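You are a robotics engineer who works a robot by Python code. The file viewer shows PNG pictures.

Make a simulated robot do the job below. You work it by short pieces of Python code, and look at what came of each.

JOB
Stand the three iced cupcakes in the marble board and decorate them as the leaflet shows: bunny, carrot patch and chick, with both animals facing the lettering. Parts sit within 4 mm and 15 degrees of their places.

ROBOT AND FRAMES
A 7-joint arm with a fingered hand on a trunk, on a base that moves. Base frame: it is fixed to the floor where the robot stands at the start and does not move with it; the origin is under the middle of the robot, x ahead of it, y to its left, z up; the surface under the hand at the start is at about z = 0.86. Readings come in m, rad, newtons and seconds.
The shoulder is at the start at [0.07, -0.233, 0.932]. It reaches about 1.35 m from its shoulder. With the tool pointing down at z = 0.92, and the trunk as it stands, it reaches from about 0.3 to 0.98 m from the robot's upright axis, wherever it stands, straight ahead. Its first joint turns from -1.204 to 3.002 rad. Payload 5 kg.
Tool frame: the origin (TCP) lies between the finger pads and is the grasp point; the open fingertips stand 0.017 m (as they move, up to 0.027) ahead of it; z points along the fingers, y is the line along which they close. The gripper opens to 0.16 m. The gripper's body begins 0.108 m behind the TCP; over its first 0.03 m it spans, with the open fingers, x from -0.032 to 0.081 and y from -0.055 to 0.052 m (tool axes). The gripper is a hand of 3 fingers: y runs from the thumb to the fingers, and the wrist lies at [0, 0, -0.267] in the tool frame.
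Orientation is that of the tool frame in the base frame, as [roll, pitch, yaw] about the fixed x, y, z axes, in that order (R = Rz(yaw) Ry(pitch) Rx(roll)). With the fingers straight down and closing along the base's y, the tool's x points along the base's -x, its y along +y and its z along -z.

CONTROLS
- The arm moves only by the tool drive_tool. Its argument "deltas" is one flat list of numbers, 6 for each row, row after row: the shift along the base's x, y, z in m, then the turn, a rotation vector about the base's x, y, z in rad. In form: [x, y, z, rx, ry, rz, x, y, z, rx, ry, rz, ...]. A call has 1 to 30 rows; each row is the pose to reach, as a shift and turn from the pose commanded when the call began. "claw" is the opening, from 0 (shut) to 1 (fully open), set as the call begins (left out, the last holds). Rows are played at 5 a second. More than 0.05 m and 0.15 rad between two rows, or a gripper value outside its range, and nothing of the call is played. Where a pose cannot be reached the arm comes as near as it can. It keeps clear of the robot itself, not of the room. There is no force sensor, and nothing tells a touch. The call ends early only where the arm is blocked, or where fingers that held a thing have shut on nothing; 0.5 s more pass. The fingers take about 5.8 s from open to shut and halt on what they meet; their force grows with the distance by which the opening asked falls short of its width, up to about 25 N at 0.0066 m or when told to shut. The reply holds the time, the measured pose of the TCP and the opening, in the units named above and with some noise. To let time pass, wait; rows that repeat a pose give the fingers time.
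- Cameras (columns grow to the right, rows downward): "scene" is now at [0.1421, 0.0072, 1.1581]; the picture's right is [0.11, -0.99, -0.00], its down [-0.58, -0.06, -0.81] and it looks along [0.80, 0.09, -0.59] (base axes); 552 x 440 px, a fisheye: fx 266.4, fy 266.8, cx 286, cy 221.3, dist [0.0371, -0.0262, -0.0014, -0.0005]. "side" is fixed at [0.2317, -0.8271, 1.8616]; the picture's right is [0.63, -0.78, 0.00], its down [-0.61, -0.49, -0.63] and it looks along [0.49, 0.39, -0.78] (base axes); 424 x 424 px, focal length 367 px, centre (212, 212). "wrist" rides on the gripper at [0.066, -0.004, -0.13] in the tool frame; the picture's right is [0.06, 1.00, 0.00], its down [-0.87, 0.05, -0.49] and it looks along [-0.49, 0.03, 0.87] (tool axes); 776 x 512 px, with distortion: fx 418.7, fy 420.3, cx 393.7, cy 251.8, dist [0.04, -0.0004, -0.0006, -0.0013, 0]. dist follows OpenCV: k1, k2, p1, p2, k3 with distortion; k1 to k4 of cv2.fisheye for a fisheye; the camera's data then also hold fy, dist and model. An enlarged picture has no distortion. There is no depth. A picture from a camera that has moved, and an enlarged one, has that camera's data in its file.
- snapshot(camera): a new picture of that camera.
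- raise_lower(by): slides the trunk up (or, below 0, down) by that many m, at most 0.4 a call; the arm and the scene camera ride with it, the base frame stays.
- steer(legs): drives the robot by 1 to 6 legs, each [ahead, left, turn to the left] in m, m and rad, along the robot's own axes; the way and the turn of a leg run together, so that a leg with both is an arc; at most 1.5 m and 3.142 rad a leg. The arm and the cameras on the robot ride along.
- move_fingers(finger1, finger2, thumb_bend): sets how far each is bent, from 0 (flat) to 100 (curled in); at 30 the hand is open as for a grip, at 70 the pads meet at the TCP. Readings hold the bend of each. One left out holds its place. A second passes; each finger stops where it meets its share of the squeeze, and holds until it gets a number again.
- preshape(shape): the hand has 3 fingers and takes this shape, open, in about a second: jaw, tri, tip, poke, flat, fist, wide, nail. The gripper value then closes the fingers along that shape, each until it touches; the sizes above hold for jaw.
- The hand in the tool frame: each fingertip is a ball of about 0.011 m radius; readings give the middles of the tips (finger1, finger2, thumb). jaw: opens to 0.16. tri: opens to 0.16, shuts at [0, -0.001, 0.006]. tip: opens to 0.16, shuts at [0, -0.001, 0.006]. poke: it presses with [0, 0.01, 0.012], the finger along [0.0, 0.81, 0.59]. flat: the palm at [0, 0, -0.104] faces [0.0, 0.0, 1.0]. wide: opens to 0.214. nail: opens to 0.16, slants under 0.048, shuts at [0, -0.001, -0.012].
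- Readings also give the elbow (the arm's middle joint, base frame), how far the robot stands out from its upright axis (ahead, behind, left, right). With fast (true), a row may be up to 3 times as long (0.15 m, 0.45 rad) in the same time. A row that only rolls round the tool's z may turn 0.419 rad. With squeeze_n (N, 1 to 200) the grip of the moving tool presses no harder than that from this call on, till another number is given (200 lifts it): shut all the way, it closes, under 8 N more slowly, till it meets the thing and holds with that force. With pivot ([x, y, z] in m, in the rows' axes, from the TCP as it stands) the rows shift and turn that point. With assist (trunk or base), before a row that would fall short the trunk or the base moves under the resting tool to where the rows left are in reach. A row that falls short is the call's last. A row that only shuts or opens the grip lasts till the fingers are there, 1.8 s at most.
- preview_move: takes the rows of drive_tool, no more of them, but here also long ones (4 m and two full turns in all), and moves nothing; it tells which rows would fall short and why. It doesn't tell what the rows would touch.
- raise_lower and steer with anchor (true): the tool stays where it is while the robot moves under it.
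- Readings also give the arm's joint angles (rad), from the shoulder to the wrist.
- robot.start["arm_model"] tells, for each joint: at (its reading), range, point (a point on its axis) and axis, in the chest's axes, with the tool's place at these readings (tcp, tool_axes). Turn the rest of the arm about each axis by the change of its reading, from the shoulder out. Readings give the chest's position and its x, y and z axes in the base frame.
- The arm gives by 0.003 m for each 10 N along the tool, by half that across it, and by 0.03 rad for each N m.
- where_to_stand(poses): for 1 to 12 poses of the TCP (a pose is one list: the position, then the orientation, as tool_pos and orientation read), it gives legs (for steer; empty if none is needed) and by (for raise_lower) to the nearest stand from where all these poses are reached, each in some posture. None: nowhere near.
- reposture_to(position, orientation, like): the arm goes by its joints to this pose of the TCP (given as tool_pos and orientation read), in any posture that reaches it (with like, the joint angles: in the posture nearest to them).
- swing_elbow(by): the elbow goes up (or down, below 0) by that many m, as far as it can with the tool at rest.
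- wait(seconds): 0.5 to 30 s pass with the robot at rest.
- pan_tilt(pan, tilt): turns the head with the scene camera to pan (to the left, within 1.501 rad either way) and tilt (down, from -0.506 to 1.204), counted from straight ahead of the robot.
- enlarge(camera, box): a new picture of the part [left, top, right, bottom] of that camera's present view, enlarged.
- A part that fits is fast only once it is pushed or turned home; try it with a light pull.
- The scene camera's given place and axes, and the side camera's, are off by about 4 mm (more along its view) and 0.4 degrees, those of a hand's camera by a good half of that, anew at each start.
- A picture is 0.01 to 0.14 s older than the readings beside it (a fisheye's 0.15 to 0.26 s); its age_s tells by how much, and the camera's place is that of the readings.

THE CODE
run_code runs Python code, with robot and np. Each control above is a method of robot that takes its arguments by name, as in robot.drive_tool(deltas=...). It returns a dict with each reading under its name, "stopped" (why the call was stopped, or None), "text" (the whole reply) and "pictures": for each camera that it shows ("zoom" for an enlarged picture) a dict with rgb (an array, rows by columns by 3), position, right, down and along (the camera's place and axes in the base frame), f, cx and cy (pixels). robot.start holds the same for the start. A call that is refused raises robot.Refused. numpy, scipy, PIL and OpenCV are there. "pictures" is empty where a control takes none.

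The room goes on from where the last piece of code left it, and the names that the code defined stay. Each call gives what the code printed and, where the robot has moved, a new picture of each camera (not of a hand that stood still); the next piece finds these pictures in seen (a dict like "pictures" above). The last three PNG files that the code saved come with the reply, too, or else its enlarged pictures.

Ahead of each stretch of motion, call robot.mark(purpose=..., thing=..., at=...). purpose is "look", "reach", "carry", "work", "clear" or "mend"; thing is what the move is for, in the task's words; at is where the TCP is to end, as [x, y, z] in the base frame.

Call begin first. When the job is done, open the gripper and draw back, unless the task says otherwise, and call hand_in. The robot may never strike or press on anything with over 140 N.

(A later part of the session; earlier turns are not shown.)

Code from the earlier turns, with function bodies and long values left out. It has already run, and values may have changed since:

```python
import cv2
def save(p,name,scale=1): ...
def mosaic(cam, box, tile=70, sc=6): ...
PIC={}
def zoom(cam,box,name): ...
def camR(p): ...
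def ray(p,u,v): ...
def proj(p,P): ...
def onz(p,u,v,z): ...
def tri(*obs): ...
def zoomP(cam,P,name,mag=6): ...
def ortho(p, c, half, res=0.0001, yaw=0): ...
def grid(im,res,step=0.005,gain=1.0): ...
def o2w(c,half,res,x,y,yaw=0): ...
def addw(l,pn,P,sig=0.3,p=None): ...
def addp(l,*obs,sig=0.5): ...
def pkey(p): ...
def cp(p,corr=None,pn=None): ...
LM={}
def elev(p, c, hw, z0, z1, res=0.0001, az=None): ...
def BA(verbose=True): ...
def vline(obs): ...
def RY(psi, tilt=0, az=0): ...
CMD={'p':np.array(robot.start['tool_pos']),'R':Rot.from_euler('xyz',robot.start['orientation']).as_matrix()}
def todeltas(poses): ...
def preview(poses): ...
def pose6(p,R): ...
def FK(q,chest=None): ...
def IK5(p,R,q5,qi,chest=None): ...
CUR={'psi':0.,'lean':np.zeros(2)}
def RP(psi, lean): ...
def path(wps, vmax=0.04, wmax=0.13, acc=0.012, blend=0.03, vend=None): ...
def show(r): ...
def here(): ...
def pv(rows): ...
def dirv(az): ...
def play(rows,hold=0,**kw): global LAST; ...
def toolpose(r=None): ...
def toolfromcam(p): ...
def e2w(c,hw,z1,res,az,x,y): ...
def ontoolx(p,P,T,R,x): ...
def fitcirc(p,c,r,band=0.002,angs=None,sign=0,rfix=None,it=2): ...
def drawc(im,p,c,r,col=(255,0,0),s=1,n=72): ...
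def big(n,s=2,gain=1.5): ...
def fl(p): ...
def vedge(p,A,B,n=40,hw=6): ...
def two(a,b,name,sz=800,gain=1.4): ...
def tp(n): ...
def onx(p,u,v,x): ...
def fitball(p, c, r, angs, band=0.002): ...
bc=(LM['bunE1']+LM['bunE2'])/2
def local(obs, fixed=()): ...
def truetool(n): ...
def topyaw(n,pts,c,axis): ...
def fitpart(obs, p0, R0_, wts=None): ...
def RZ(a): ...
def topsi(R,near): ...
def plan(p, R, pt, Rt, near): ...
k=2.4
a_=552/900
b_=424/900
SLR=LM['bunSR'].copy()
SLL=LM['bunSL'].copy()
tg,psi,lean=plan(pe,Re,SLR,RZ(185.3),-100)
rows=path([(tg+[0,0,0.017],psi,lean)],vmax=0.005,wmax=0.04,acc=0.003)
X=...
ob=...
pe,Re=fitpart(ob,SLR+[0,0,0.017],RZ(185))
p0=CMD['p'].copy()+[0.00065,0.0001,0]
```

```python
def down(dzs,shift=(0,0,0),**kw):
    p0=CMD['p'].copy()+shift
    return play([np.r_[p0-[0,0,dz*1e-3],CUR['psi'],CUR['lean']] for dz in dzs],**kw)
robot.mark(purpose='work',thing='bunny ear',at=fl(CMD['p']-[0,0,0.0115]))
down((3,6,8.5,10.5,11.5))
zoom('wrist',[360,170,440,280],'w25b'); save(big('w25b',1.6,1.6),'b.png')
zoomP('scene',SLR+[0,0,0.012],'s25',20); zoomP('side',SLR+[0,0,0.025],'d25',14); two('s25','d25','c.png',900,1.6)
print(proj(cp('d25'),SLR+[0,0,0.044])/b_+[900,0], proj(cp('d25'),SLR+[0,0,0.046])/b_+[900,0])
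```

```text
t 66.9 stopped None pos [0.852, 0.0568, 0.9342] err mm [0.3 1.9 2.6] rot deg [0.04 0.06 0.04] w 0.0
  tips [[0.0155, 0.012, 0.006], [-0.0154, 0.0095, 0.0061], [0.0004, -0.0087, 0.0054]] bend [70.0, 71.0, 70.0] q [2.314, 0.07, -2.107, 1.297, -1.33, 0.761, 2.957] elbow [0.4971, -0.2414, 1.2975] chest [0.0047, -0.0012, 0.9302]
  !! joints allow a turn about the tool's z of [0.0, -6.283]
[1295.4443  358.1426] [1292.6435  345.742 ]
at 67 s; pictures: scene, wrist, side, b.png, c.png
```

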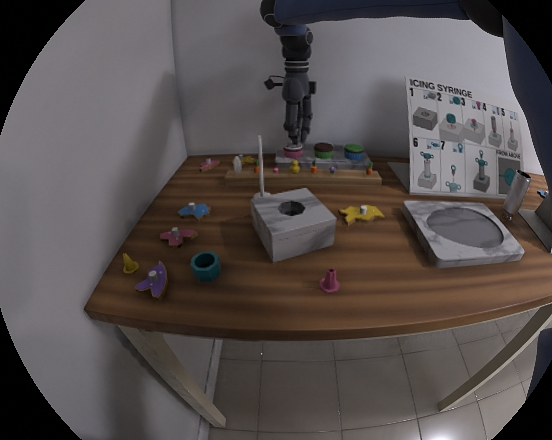

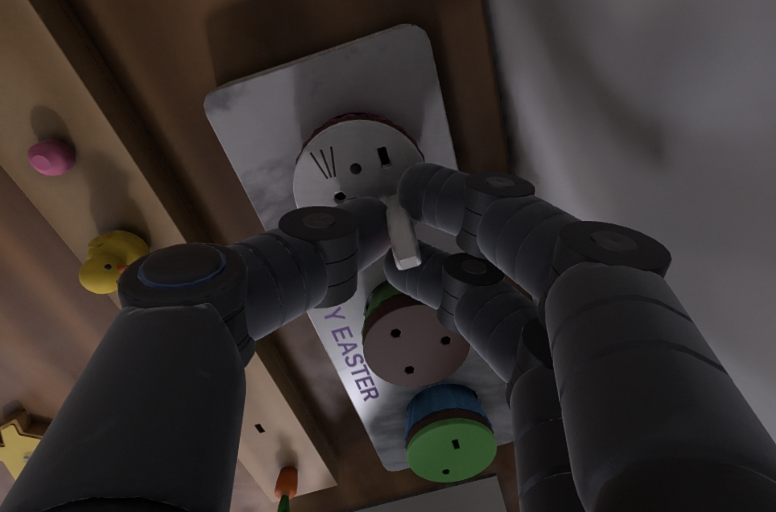

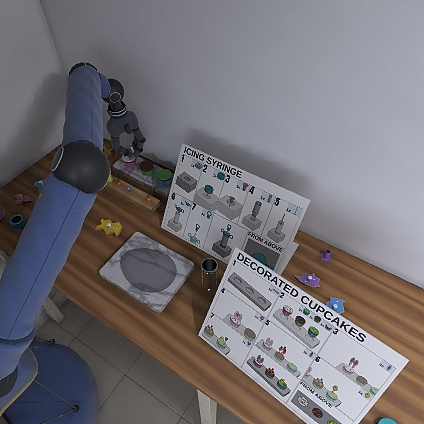

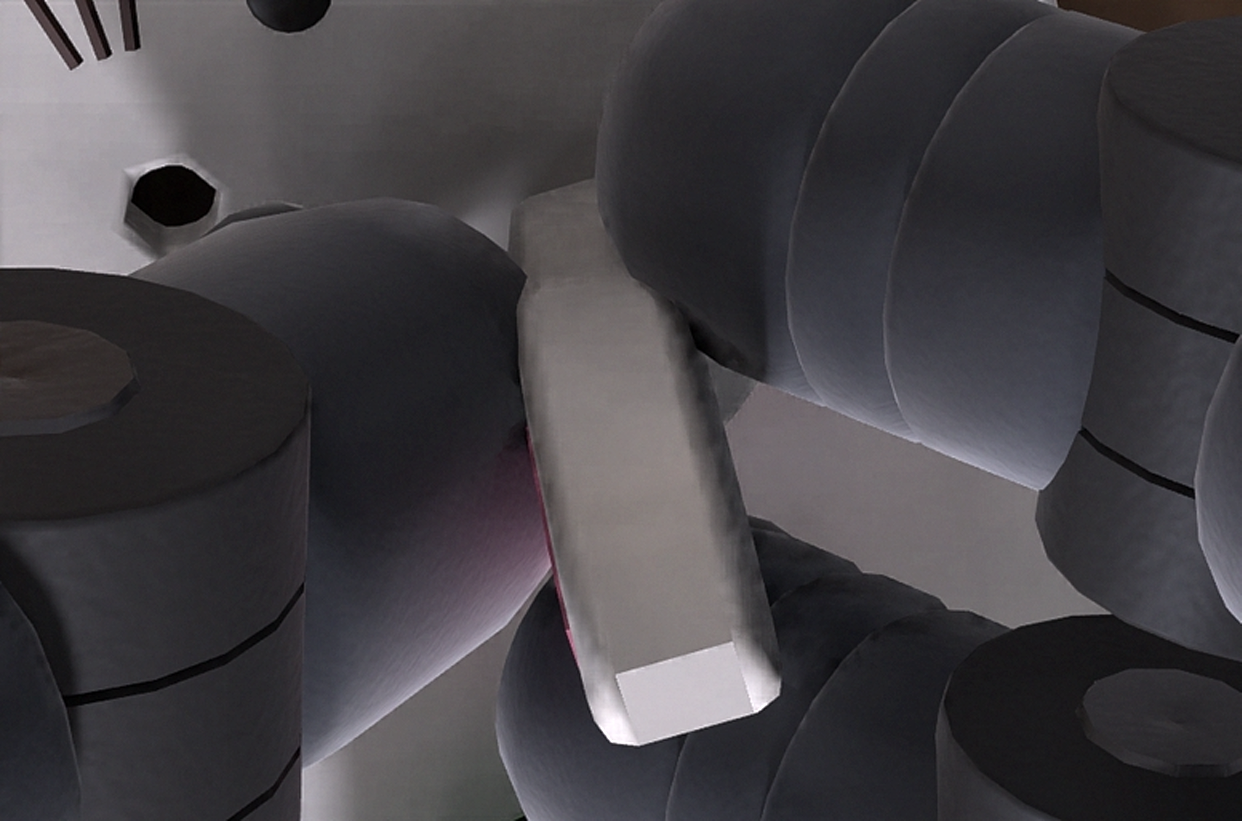

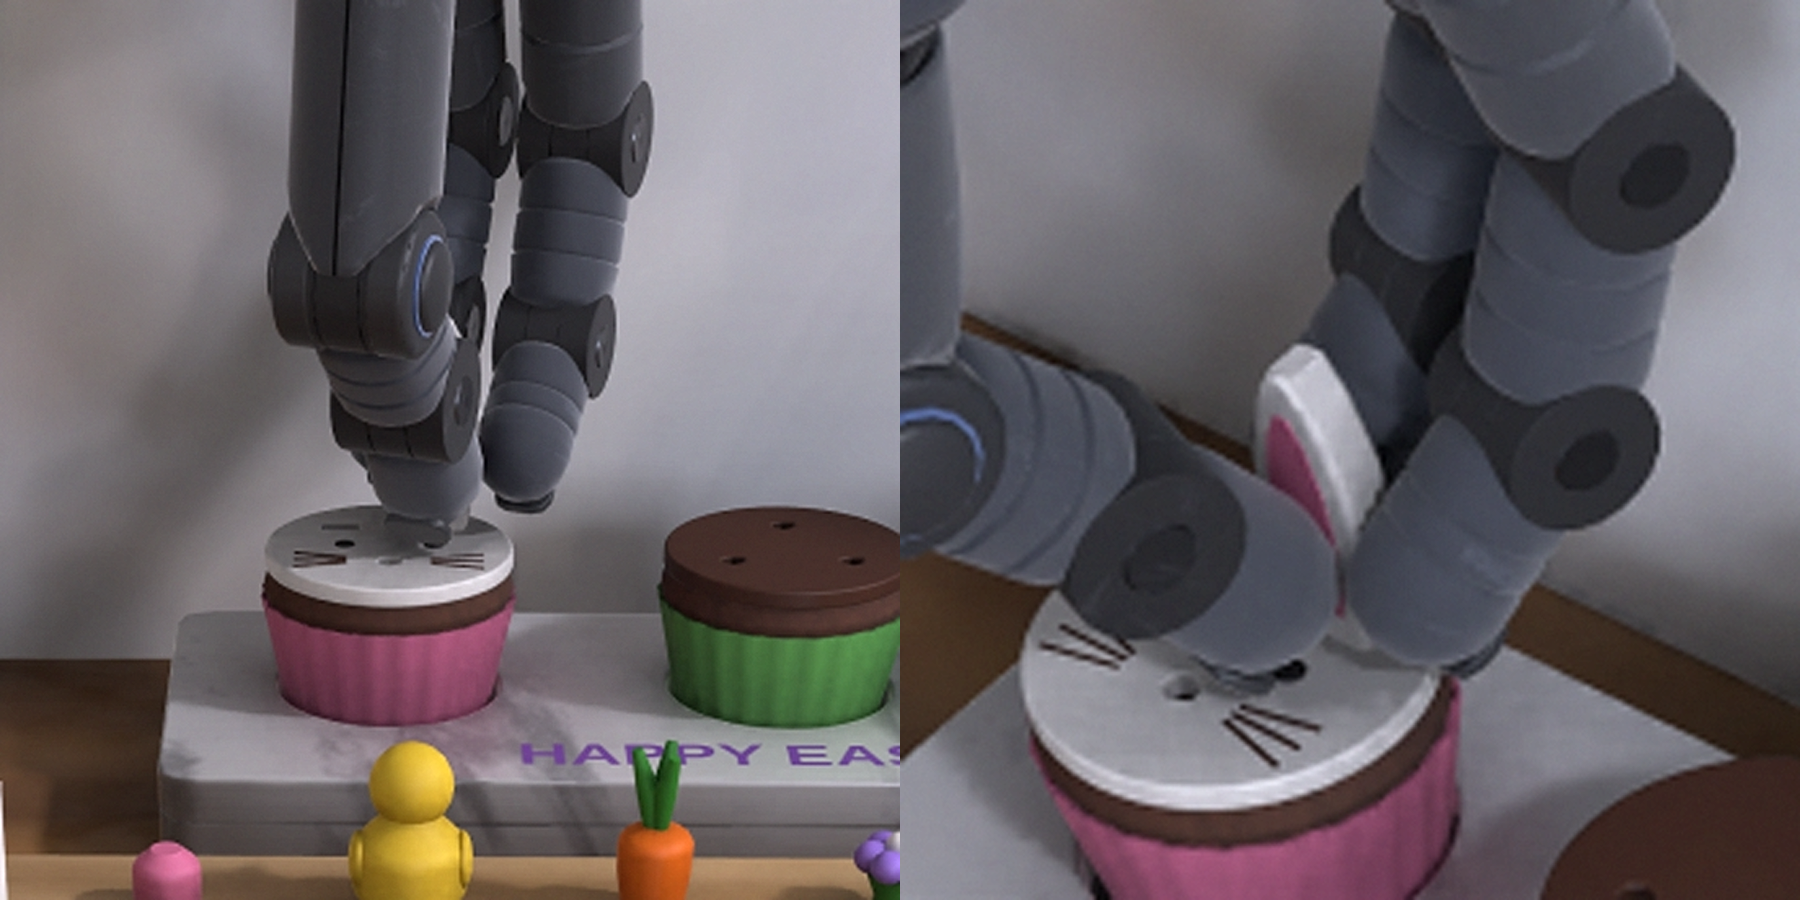

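```python
down((1,2))
zoomP('side',SLR+[0,0,0.025],'d26',14); zoom('wrist',[360,170,440,280],'w26b')
down((-2,-4,-5.5))
zoom('wrist',[360,170,440,280],'w27b'); save(np.vstack([big('w26b',1.2,1.6),big('w27b',1.2,1.6)]),'b.png')
zoomP('scene',SLR+[0,0,0.012],'s27',20); zoomP('side',SLR+[0,0,0.025],'d27',14); two('s27','d27','c.png',900,1.6)
```

```text
t 67.4 stopped None pos [0.8519, 0.0568, 0.9339] err mm [0.2 1.9 4.3] rot deg [0.04 0.06 0.04] w 0.0
  tips [[0.0155, 0.012, 0.006], [-0.0154, 0.0095, 0.0061], [0.0004, -0.0087, 0.0054]] bend [70.0, 71.0, 70.0] q [2.314, 0.072, -2.107, 1.299, -1.33, 0.759, 2.958] elbow [0.4977, -0.2396, 1.2987] chest [0.0045, -0.0012, 0.9303]
  !! joints allow a turn about the tool's z of [0.0, -6.283]
t 68.3 stopped None pos [0.8504, 0.0565, 0.9359] err mm [-1.3  1.6  0.8] rot deg [0.04 0.06 0.04] w 0.0
  tips [[0.0155, 0.012, 0.006], [-0.0154, 0.0095, 0.0061], [0.0004, -0.0087, 0.0054]] bend [70.0, 71.0, 70.0] q [2.316, 0.07, -2.107, 1.295, -1.335, 0.763, 2.953] elbow [0.4977, -0.2395, 1.296] chest [0.0048, -0.0012, 0.9301]
  !! joints allow a turn about the tool's z of [0.0, -6.283]
at 68 s; pictures: scene, wrist, side, b.png, c.png
```

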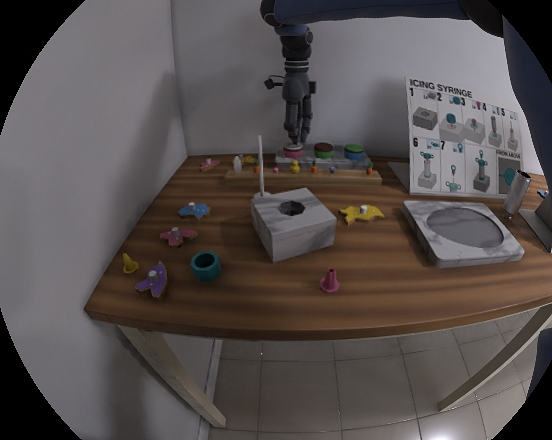

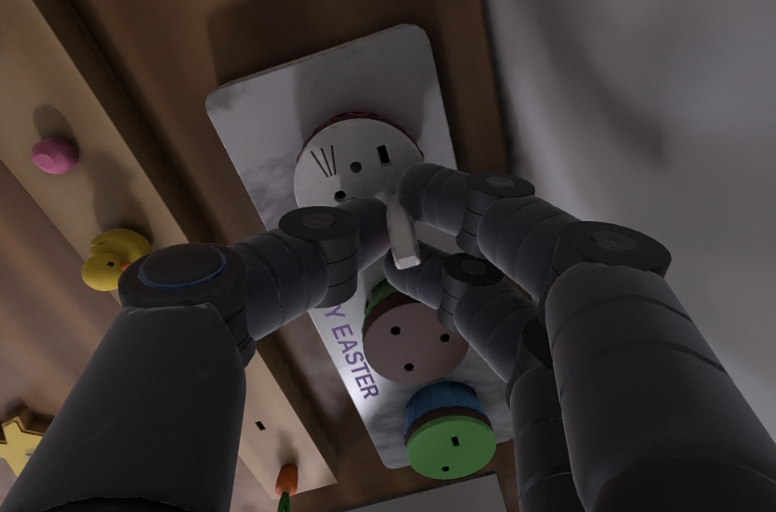

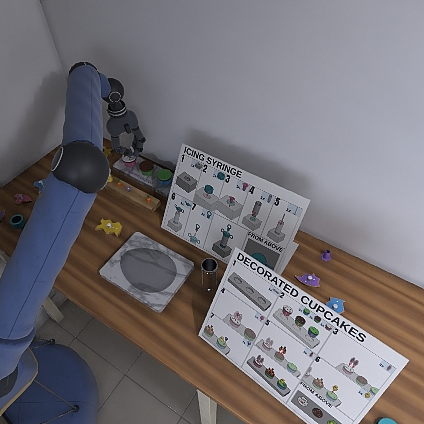

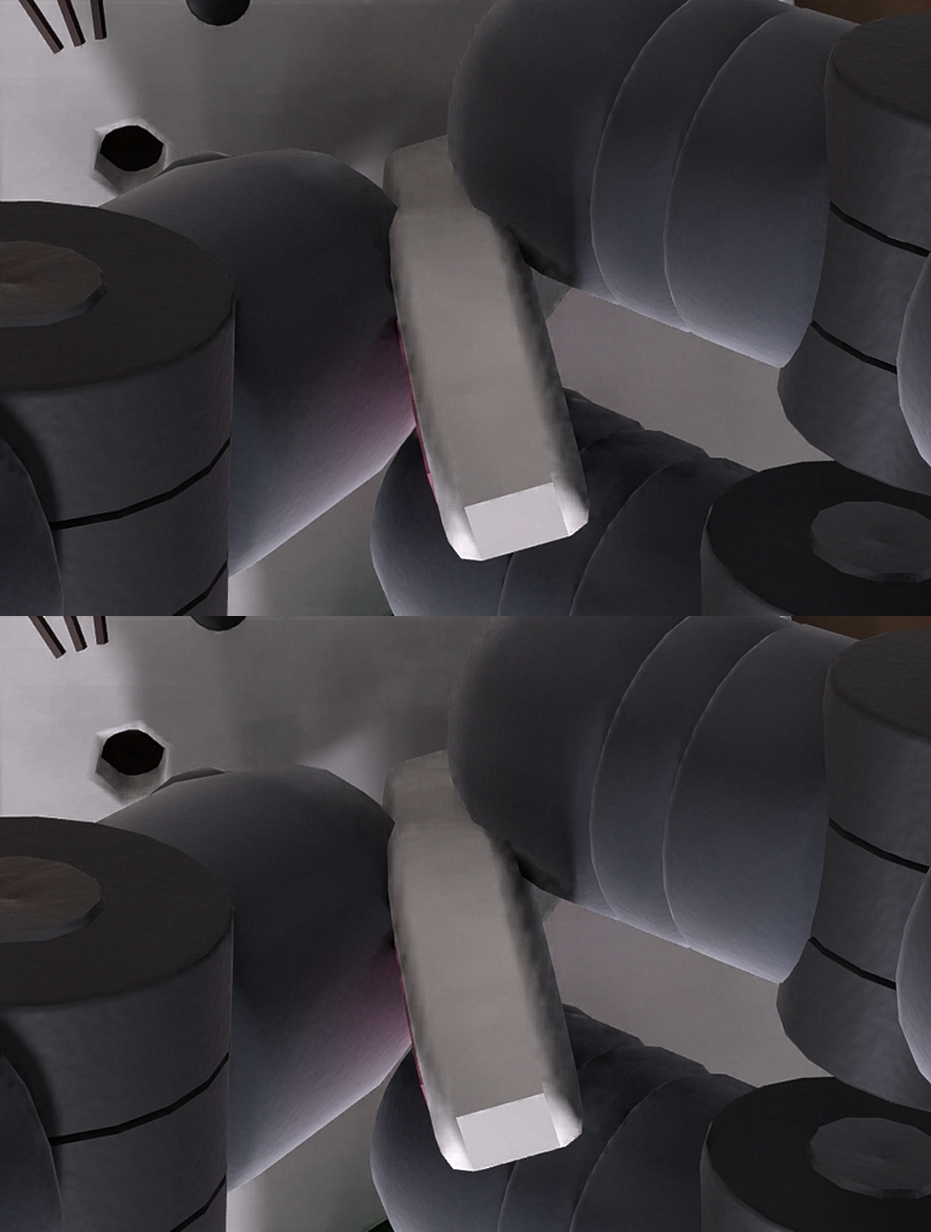

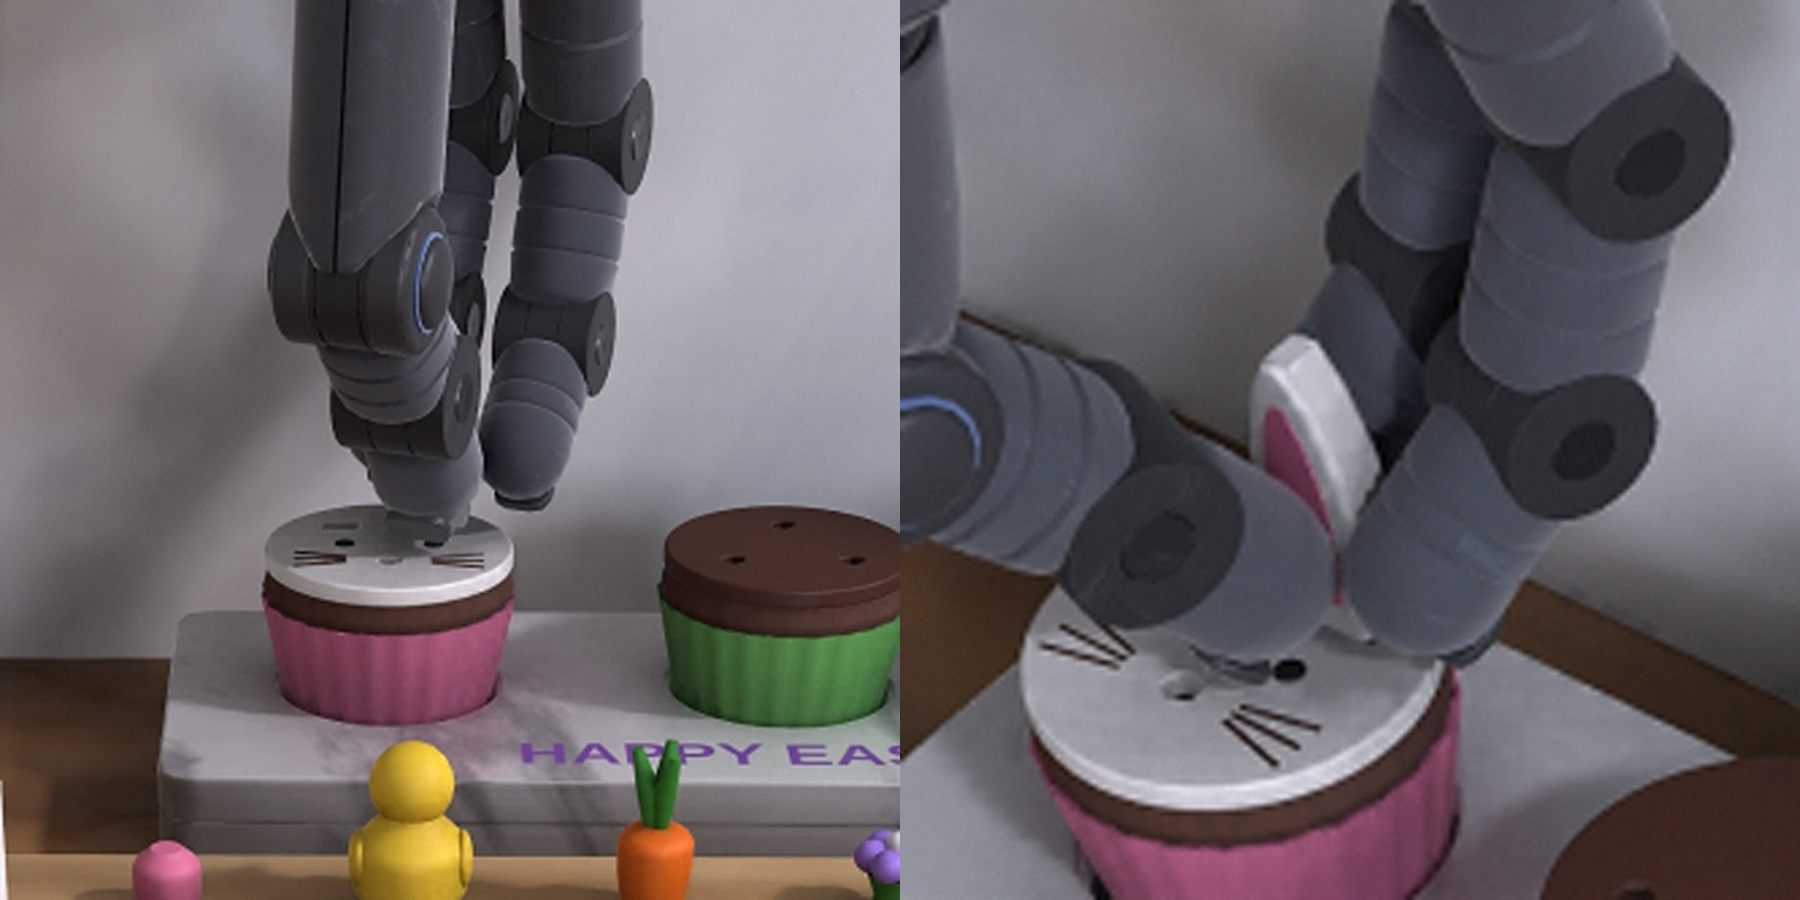

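```python
print(CMD['p']); zpull=CMD['p'][2]
down((-3,-7,-11,-14))
zoom('wrist',[360,170,440,280],'w28b'); save(big('w28b',2.4,1.6),'b.png')
zoomP('scene',SLR+[0,0,0.012],'s28',20); zoomP('side',SLR+[0,0,0.025],'d28',14); two('s28','d28','c.png',900,1.6)
```

```text
[0.8517 0.0549 0.9351]
t 69.3 stopped None pos [0.8507, 0.0563, 0.9498] err mm [-1.   1.4  0.7] rot deg [0.02 0.01 0.09] w 0.0
  tips [[0.0155, 0.012, 0.006], [-0.0154, 0.0095, 0.0061], [0.0004, -0.0087, 0.0054]] bend [70.0, 71.0, 70.0] q [2.339, 0.059, -2.126, 1.278, -1.335, 0.796, 2.937] elbow [0.4878, -0.2349, 1.3064] chest [0.0048, -0.0011, 0.9302]
  !! joints allow a turn about the tool's z of [0.0, -6.283]
at 69 s; pictures: scene, wrist, side, b.png, c.png
```

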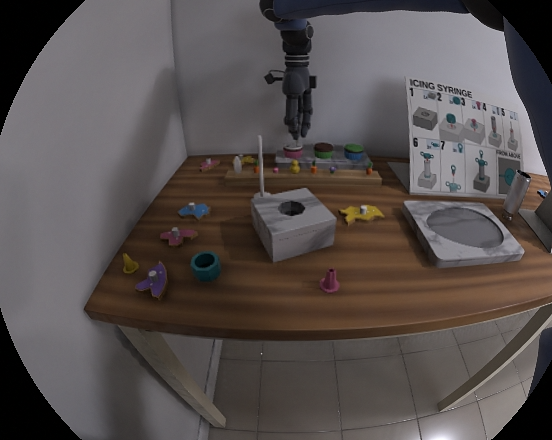

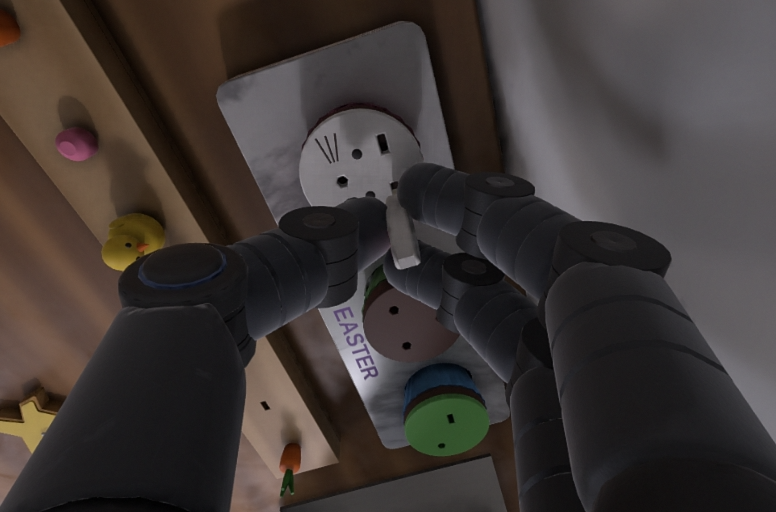

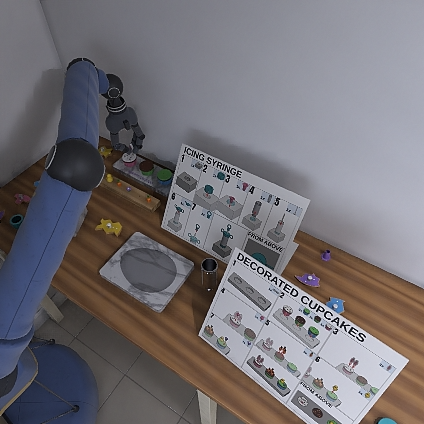

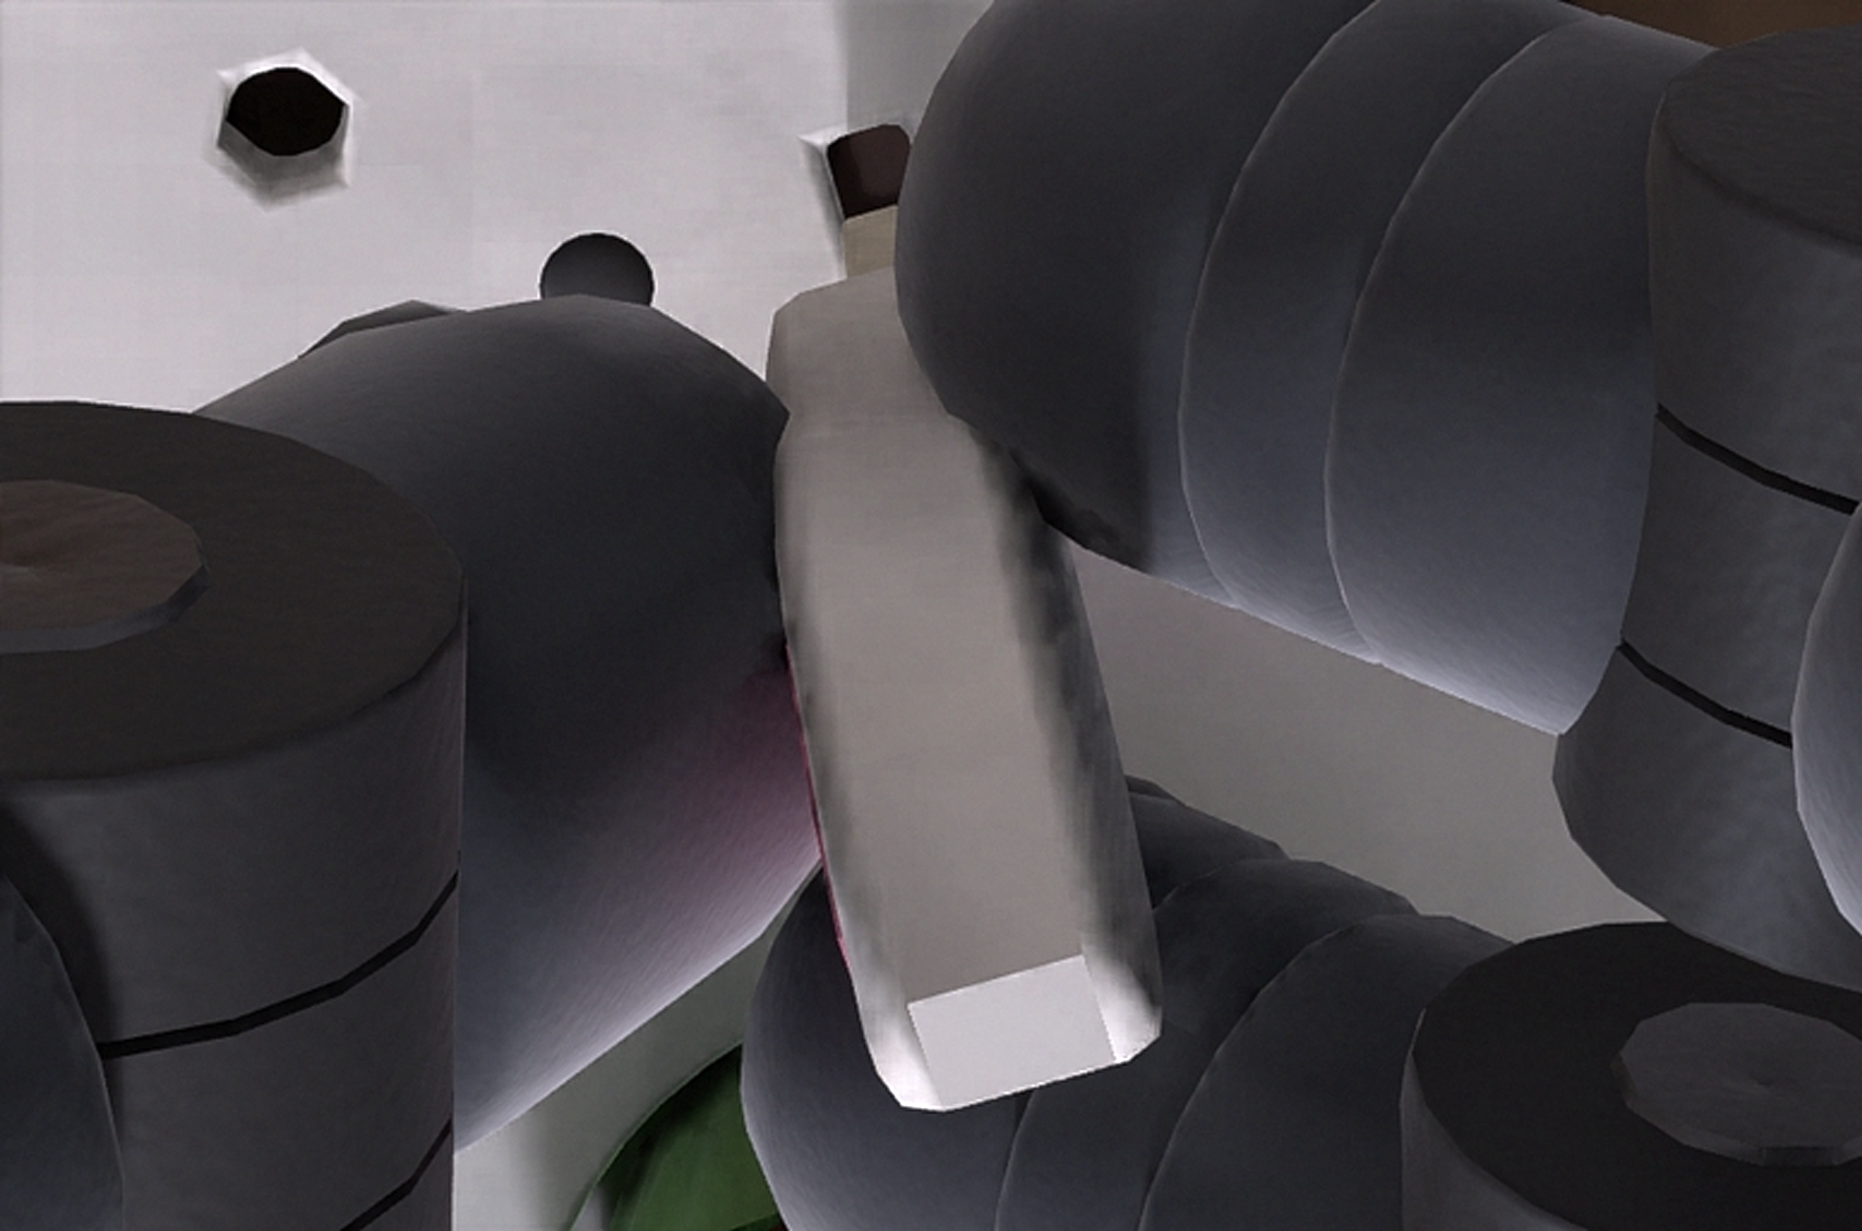

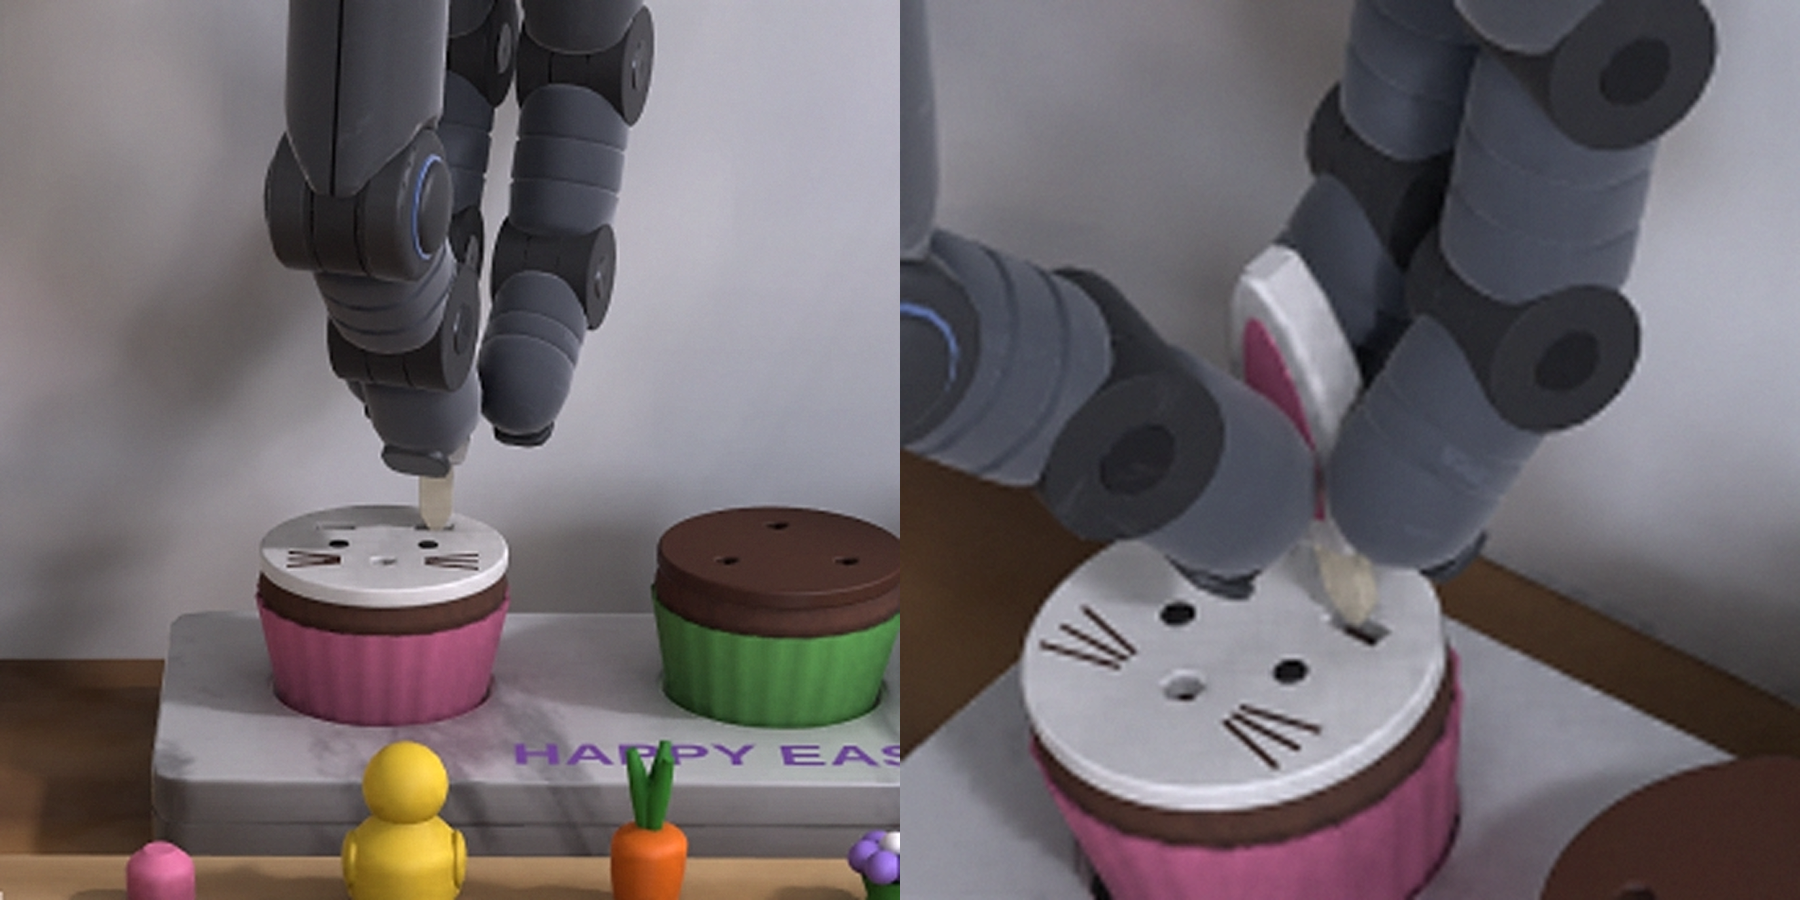

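```python
def shots(i):
    zoom('wrist',[300,120,490,290],'w%s'%i); zoom('side',[118,135,148,165],'d%s'%i); zoom('scene',[275,118,321,164],'s%s'%i)
down((1.5,4,8,12,14.9)); shots('29')
down((2,4,5.2)); shots('30')
down((-2.5,-4.2,-5.2)); shots('31')
def shift(a,b,c,h=14,s=10):
    A=PIC[a]['rgb'].astype(np.float32).mean(2);B=PIC[b]['rgb'].astype(np.float32).mean(2); u,v=int(c[0]),int(c[1]); up=6
    t=cv2.resize(A[v-h:v+h,u-h:u+h],None,fx=up,fy=up,interpolation=cv2.INTER_CUBIC); w=cv2.resize(B[v-h-s:v+h+s,u-h-s:u+h+s],None,fx=up,fy=up,interpolation=cv2.INTER_CUBIC)
    m=cv2.matchTemplate(w,t,cv2.TM_CCOEFF_NORMED); _,q,_,l=cv2.minMaxLoc(m); return np.array(l)/up-s,round(q,3)
top=proj(cp('d30'),SLR+[0,0,0.042]); pm=(proj(cp('d30'),SLR+[0,0,0.043])-top); print('px per mm up',pm)
for i in('29','31'):
    print(i,'ear',shift('d30','d'+i,top),'cake',shift('d30','d'+i,proj(cp('d30'),LM['bunN']+[0,-0.015,0])))
    print('   scene hand',shift('s30','s'+i,proj(cp('s30'),SLR+[-0.02,0.003,0.035])),'cake',shift('s30','s'+i,proj(cp('s30'),LM['bunN']+[0,0.012,0])),'wrist eye',shift('w30','w'+i,proj(cp('w30'),LM['bunE1']),30,20))
save(np.hstack([big('d'+i,1.5,1.6) for i in('29','30','31')]),'a.png')
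```

```text
t 70.6 stopped None pos [0.8504, 0.0563, 0.9332] err mm [-1.3  1.4 -1. ] rot deg [ 0.11  0.1  -0.08] w 0.0
  tips [[0.0155, 0.012, 0.006], [-0.0154, 0.0095, 0.0061], [0.0004, -0.0087, 0.0054]] bend [70.0, 71.0, 70.0] q [2.32, 0.07, -2.114, 1.299, -1.326, 0.768, 2.958] elbow [0.4954, -0.2421, 1.3014] chest [0.005, -0.0012, 0.9302]
  !! joints allow a turn about the tool's z of [0.0, -6.283]
t 71.6 stopped None pos [0.8515, 0.0559, 0.9335] err mm [-0.2  1.   4.5] rot deg [ 0.19 -0.04 -0.08] w 0.0
  tips [[0.0155, 0.012, 0.006], [-0.0154, 0.0095, 0.0061], [0.0004, -0.0087, 0.0054]] bend [70.0, 71.0, 70.0] q [2.316, 0.072, -2.11, 1.3, -1.325, 0.761, 2.962] elbow [0.4968, -0.2395, 1.3013] chest [0.0029, -0.001, 0.9313]
  !! joints allow a turn about the tool's z of [0.0, -6.283]
t 72.5 stopped None pos [0.8513, 0.0576, 0.9355] err mm [-0.4  2.7  1.3] rot deg [ 0.08 -0.01 -0.08] w 0.0
  tips [[0.0155, 0.012, 0.006], [-0.0154, 0.0095, 0.0061], [0.0004, -0.0087, 0.0054]] bend [70.0, 71.0, 70.0] q [2.32, 0.068, -2.11, 1.295, -1.33, 0.766, 2.955] elbow [0.4967, -0.2409, 1.3012] chest [0.0043, -0.0014, 0.9322]
  !! joints allow a turn about the tool's z of [0.0, -6.283]
px per mm up [-0.6578 -2.9127]
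29 ear (array([-2.8333, -0.6667]), 0.989) cake (array([0.1667, 0.1667]), 0.992)
   scene hand (array([ -1.1667, -10.    ]), 0.892) cake (array([ 1.1667, -1.5   ]), 0.973) wrist eye (array([ 2. , -6.5]), 0.995)
31 ear (array([-4.3333, -5.8333]), 0.986) cake (array([ 0.8333, -0.3333]), 0.968)
   scene hand (array([-1.5   , -4.6667]), 0.988) cake (array([ 0.    , -1.8333]), 0.98) wrist eye (array([-0.5, -5. ]), 0.991)
at 72 s; pictures: scene, wrist, side, a.png
```

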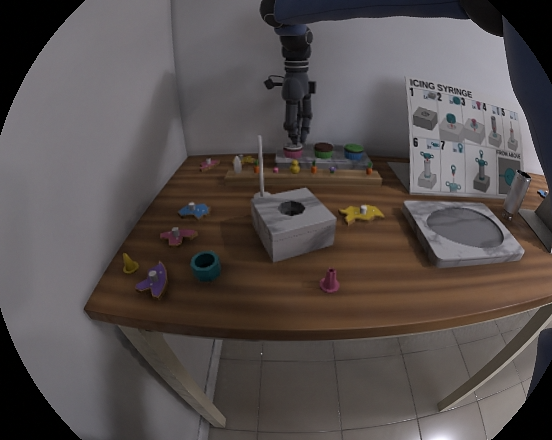

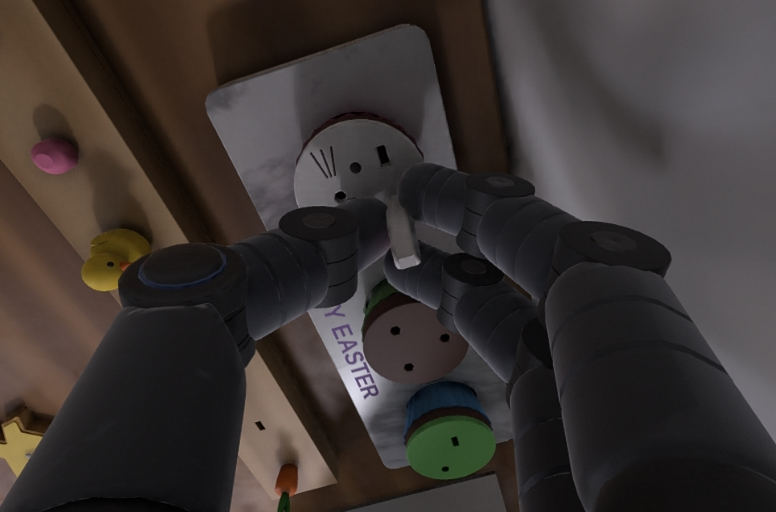

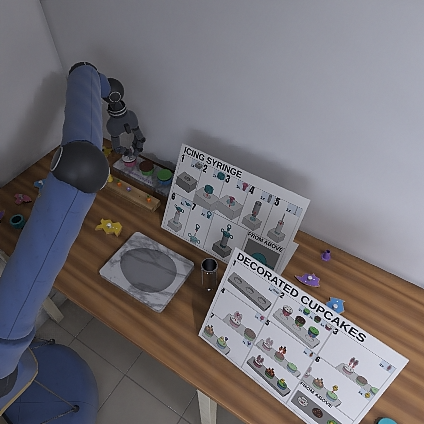

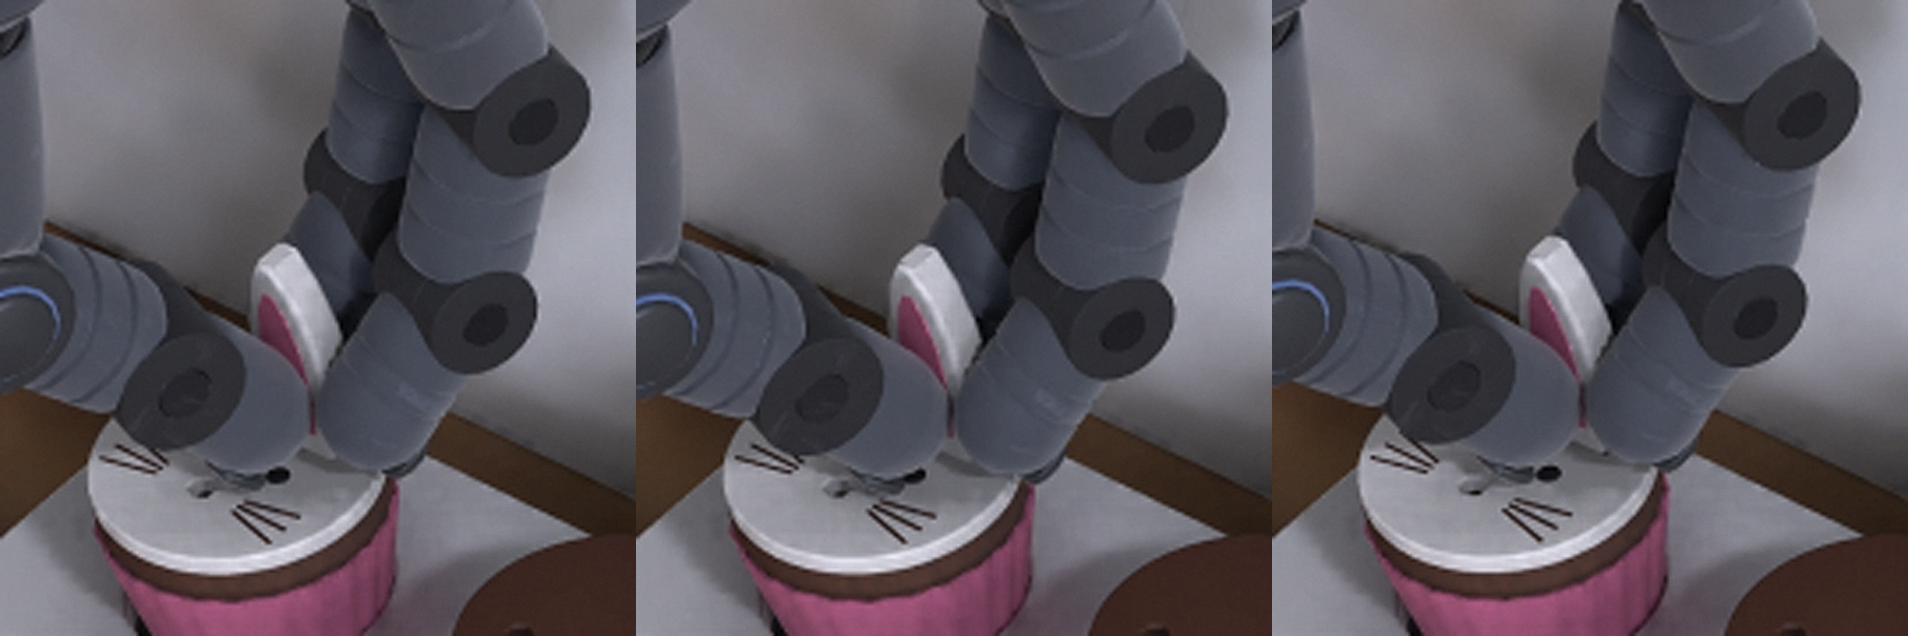

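```python
for nm,P in (('eye2',LM['bunE2']),('nose',LM['bunN']),('whiskL',LM['bunN']+[0,0.016,0]),('whiskR',LM['bunN']+[0,-0.016,0]),('rimR',bc+[0.003,-0.027,-0.006]),('eartop',SLR+[0,0,0.042])):
    print(nm,[shift('d30','d'+i,proj(cp('d30'),P),9 if nm in('eye2','nose') else 14) for i in('29','31')])
for nm,uv in (('eye',proj(cp('w30'),LM['bunE1'])),('slotL',proj(cp('w30'),SLL)),('eartop',(427,428)),('earlow',(364,236))):
    print(nm,[shift('w30','w'+i,uv,24,12) for i in('29','31')])
def anag(a,b,s=2,g=1.8):
    A=big(a,s,g).mean(2);B=big(b,s,g).mean(2); return np.dstack([A,B,B]).astype(np.uint8)
save(np.hstack([anag('d30','d29'),anag('d30','d31')]),'a.png'); save(anag('w30','w31'),'b.png'); save(np.hstack([big('s30',1.6,1.8),big('s31',1.6,1.8)]),'c.png')
```

```text
eye2 [(array([-2.1667, -1.3333]), 0.879), (array([-1.3333, -3.    ]), 0.788)]
nose [(array([0.    , 0.3333]), 0.98), (array([-0.6667, -0.8333]), 0.91)]
whiskL [(array([0., 0.]), 0.942), (array([0.5, 0. ]), 0.885)]
whiskR [(array([0.1667, 0.1667]), 0.993), (array([ 1.    , -0.3333]), 0.97)]
rimR [(array([0.3333, 0.1667]), 0.996), (array([ 0.    , -1.3333]), 0.996)]
eartop [(array([-2.8333, -0.6667]), 0.989), (array([-4.3333, -5.8333]), 0.986)]
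eye [(array([ 2. , -6.5]), 0.995), (array([-0.5, -5. ]), 0.99)]
slotL [(array([ 1.1667, -6.3333]), 0.993), (array([-2. , -5.5]), 0.991)]
eartop [(array([-8.8333, -3.5   ]), 0.983), (array([-6.6667, -4.1667]), 0.977)]
earlow [(array([-12.,  -7.]), 0.713), (array([-0.1667,  0.5   ]), 0.611)]
at 72 s; pictures: a.png, b.png, c.png
```

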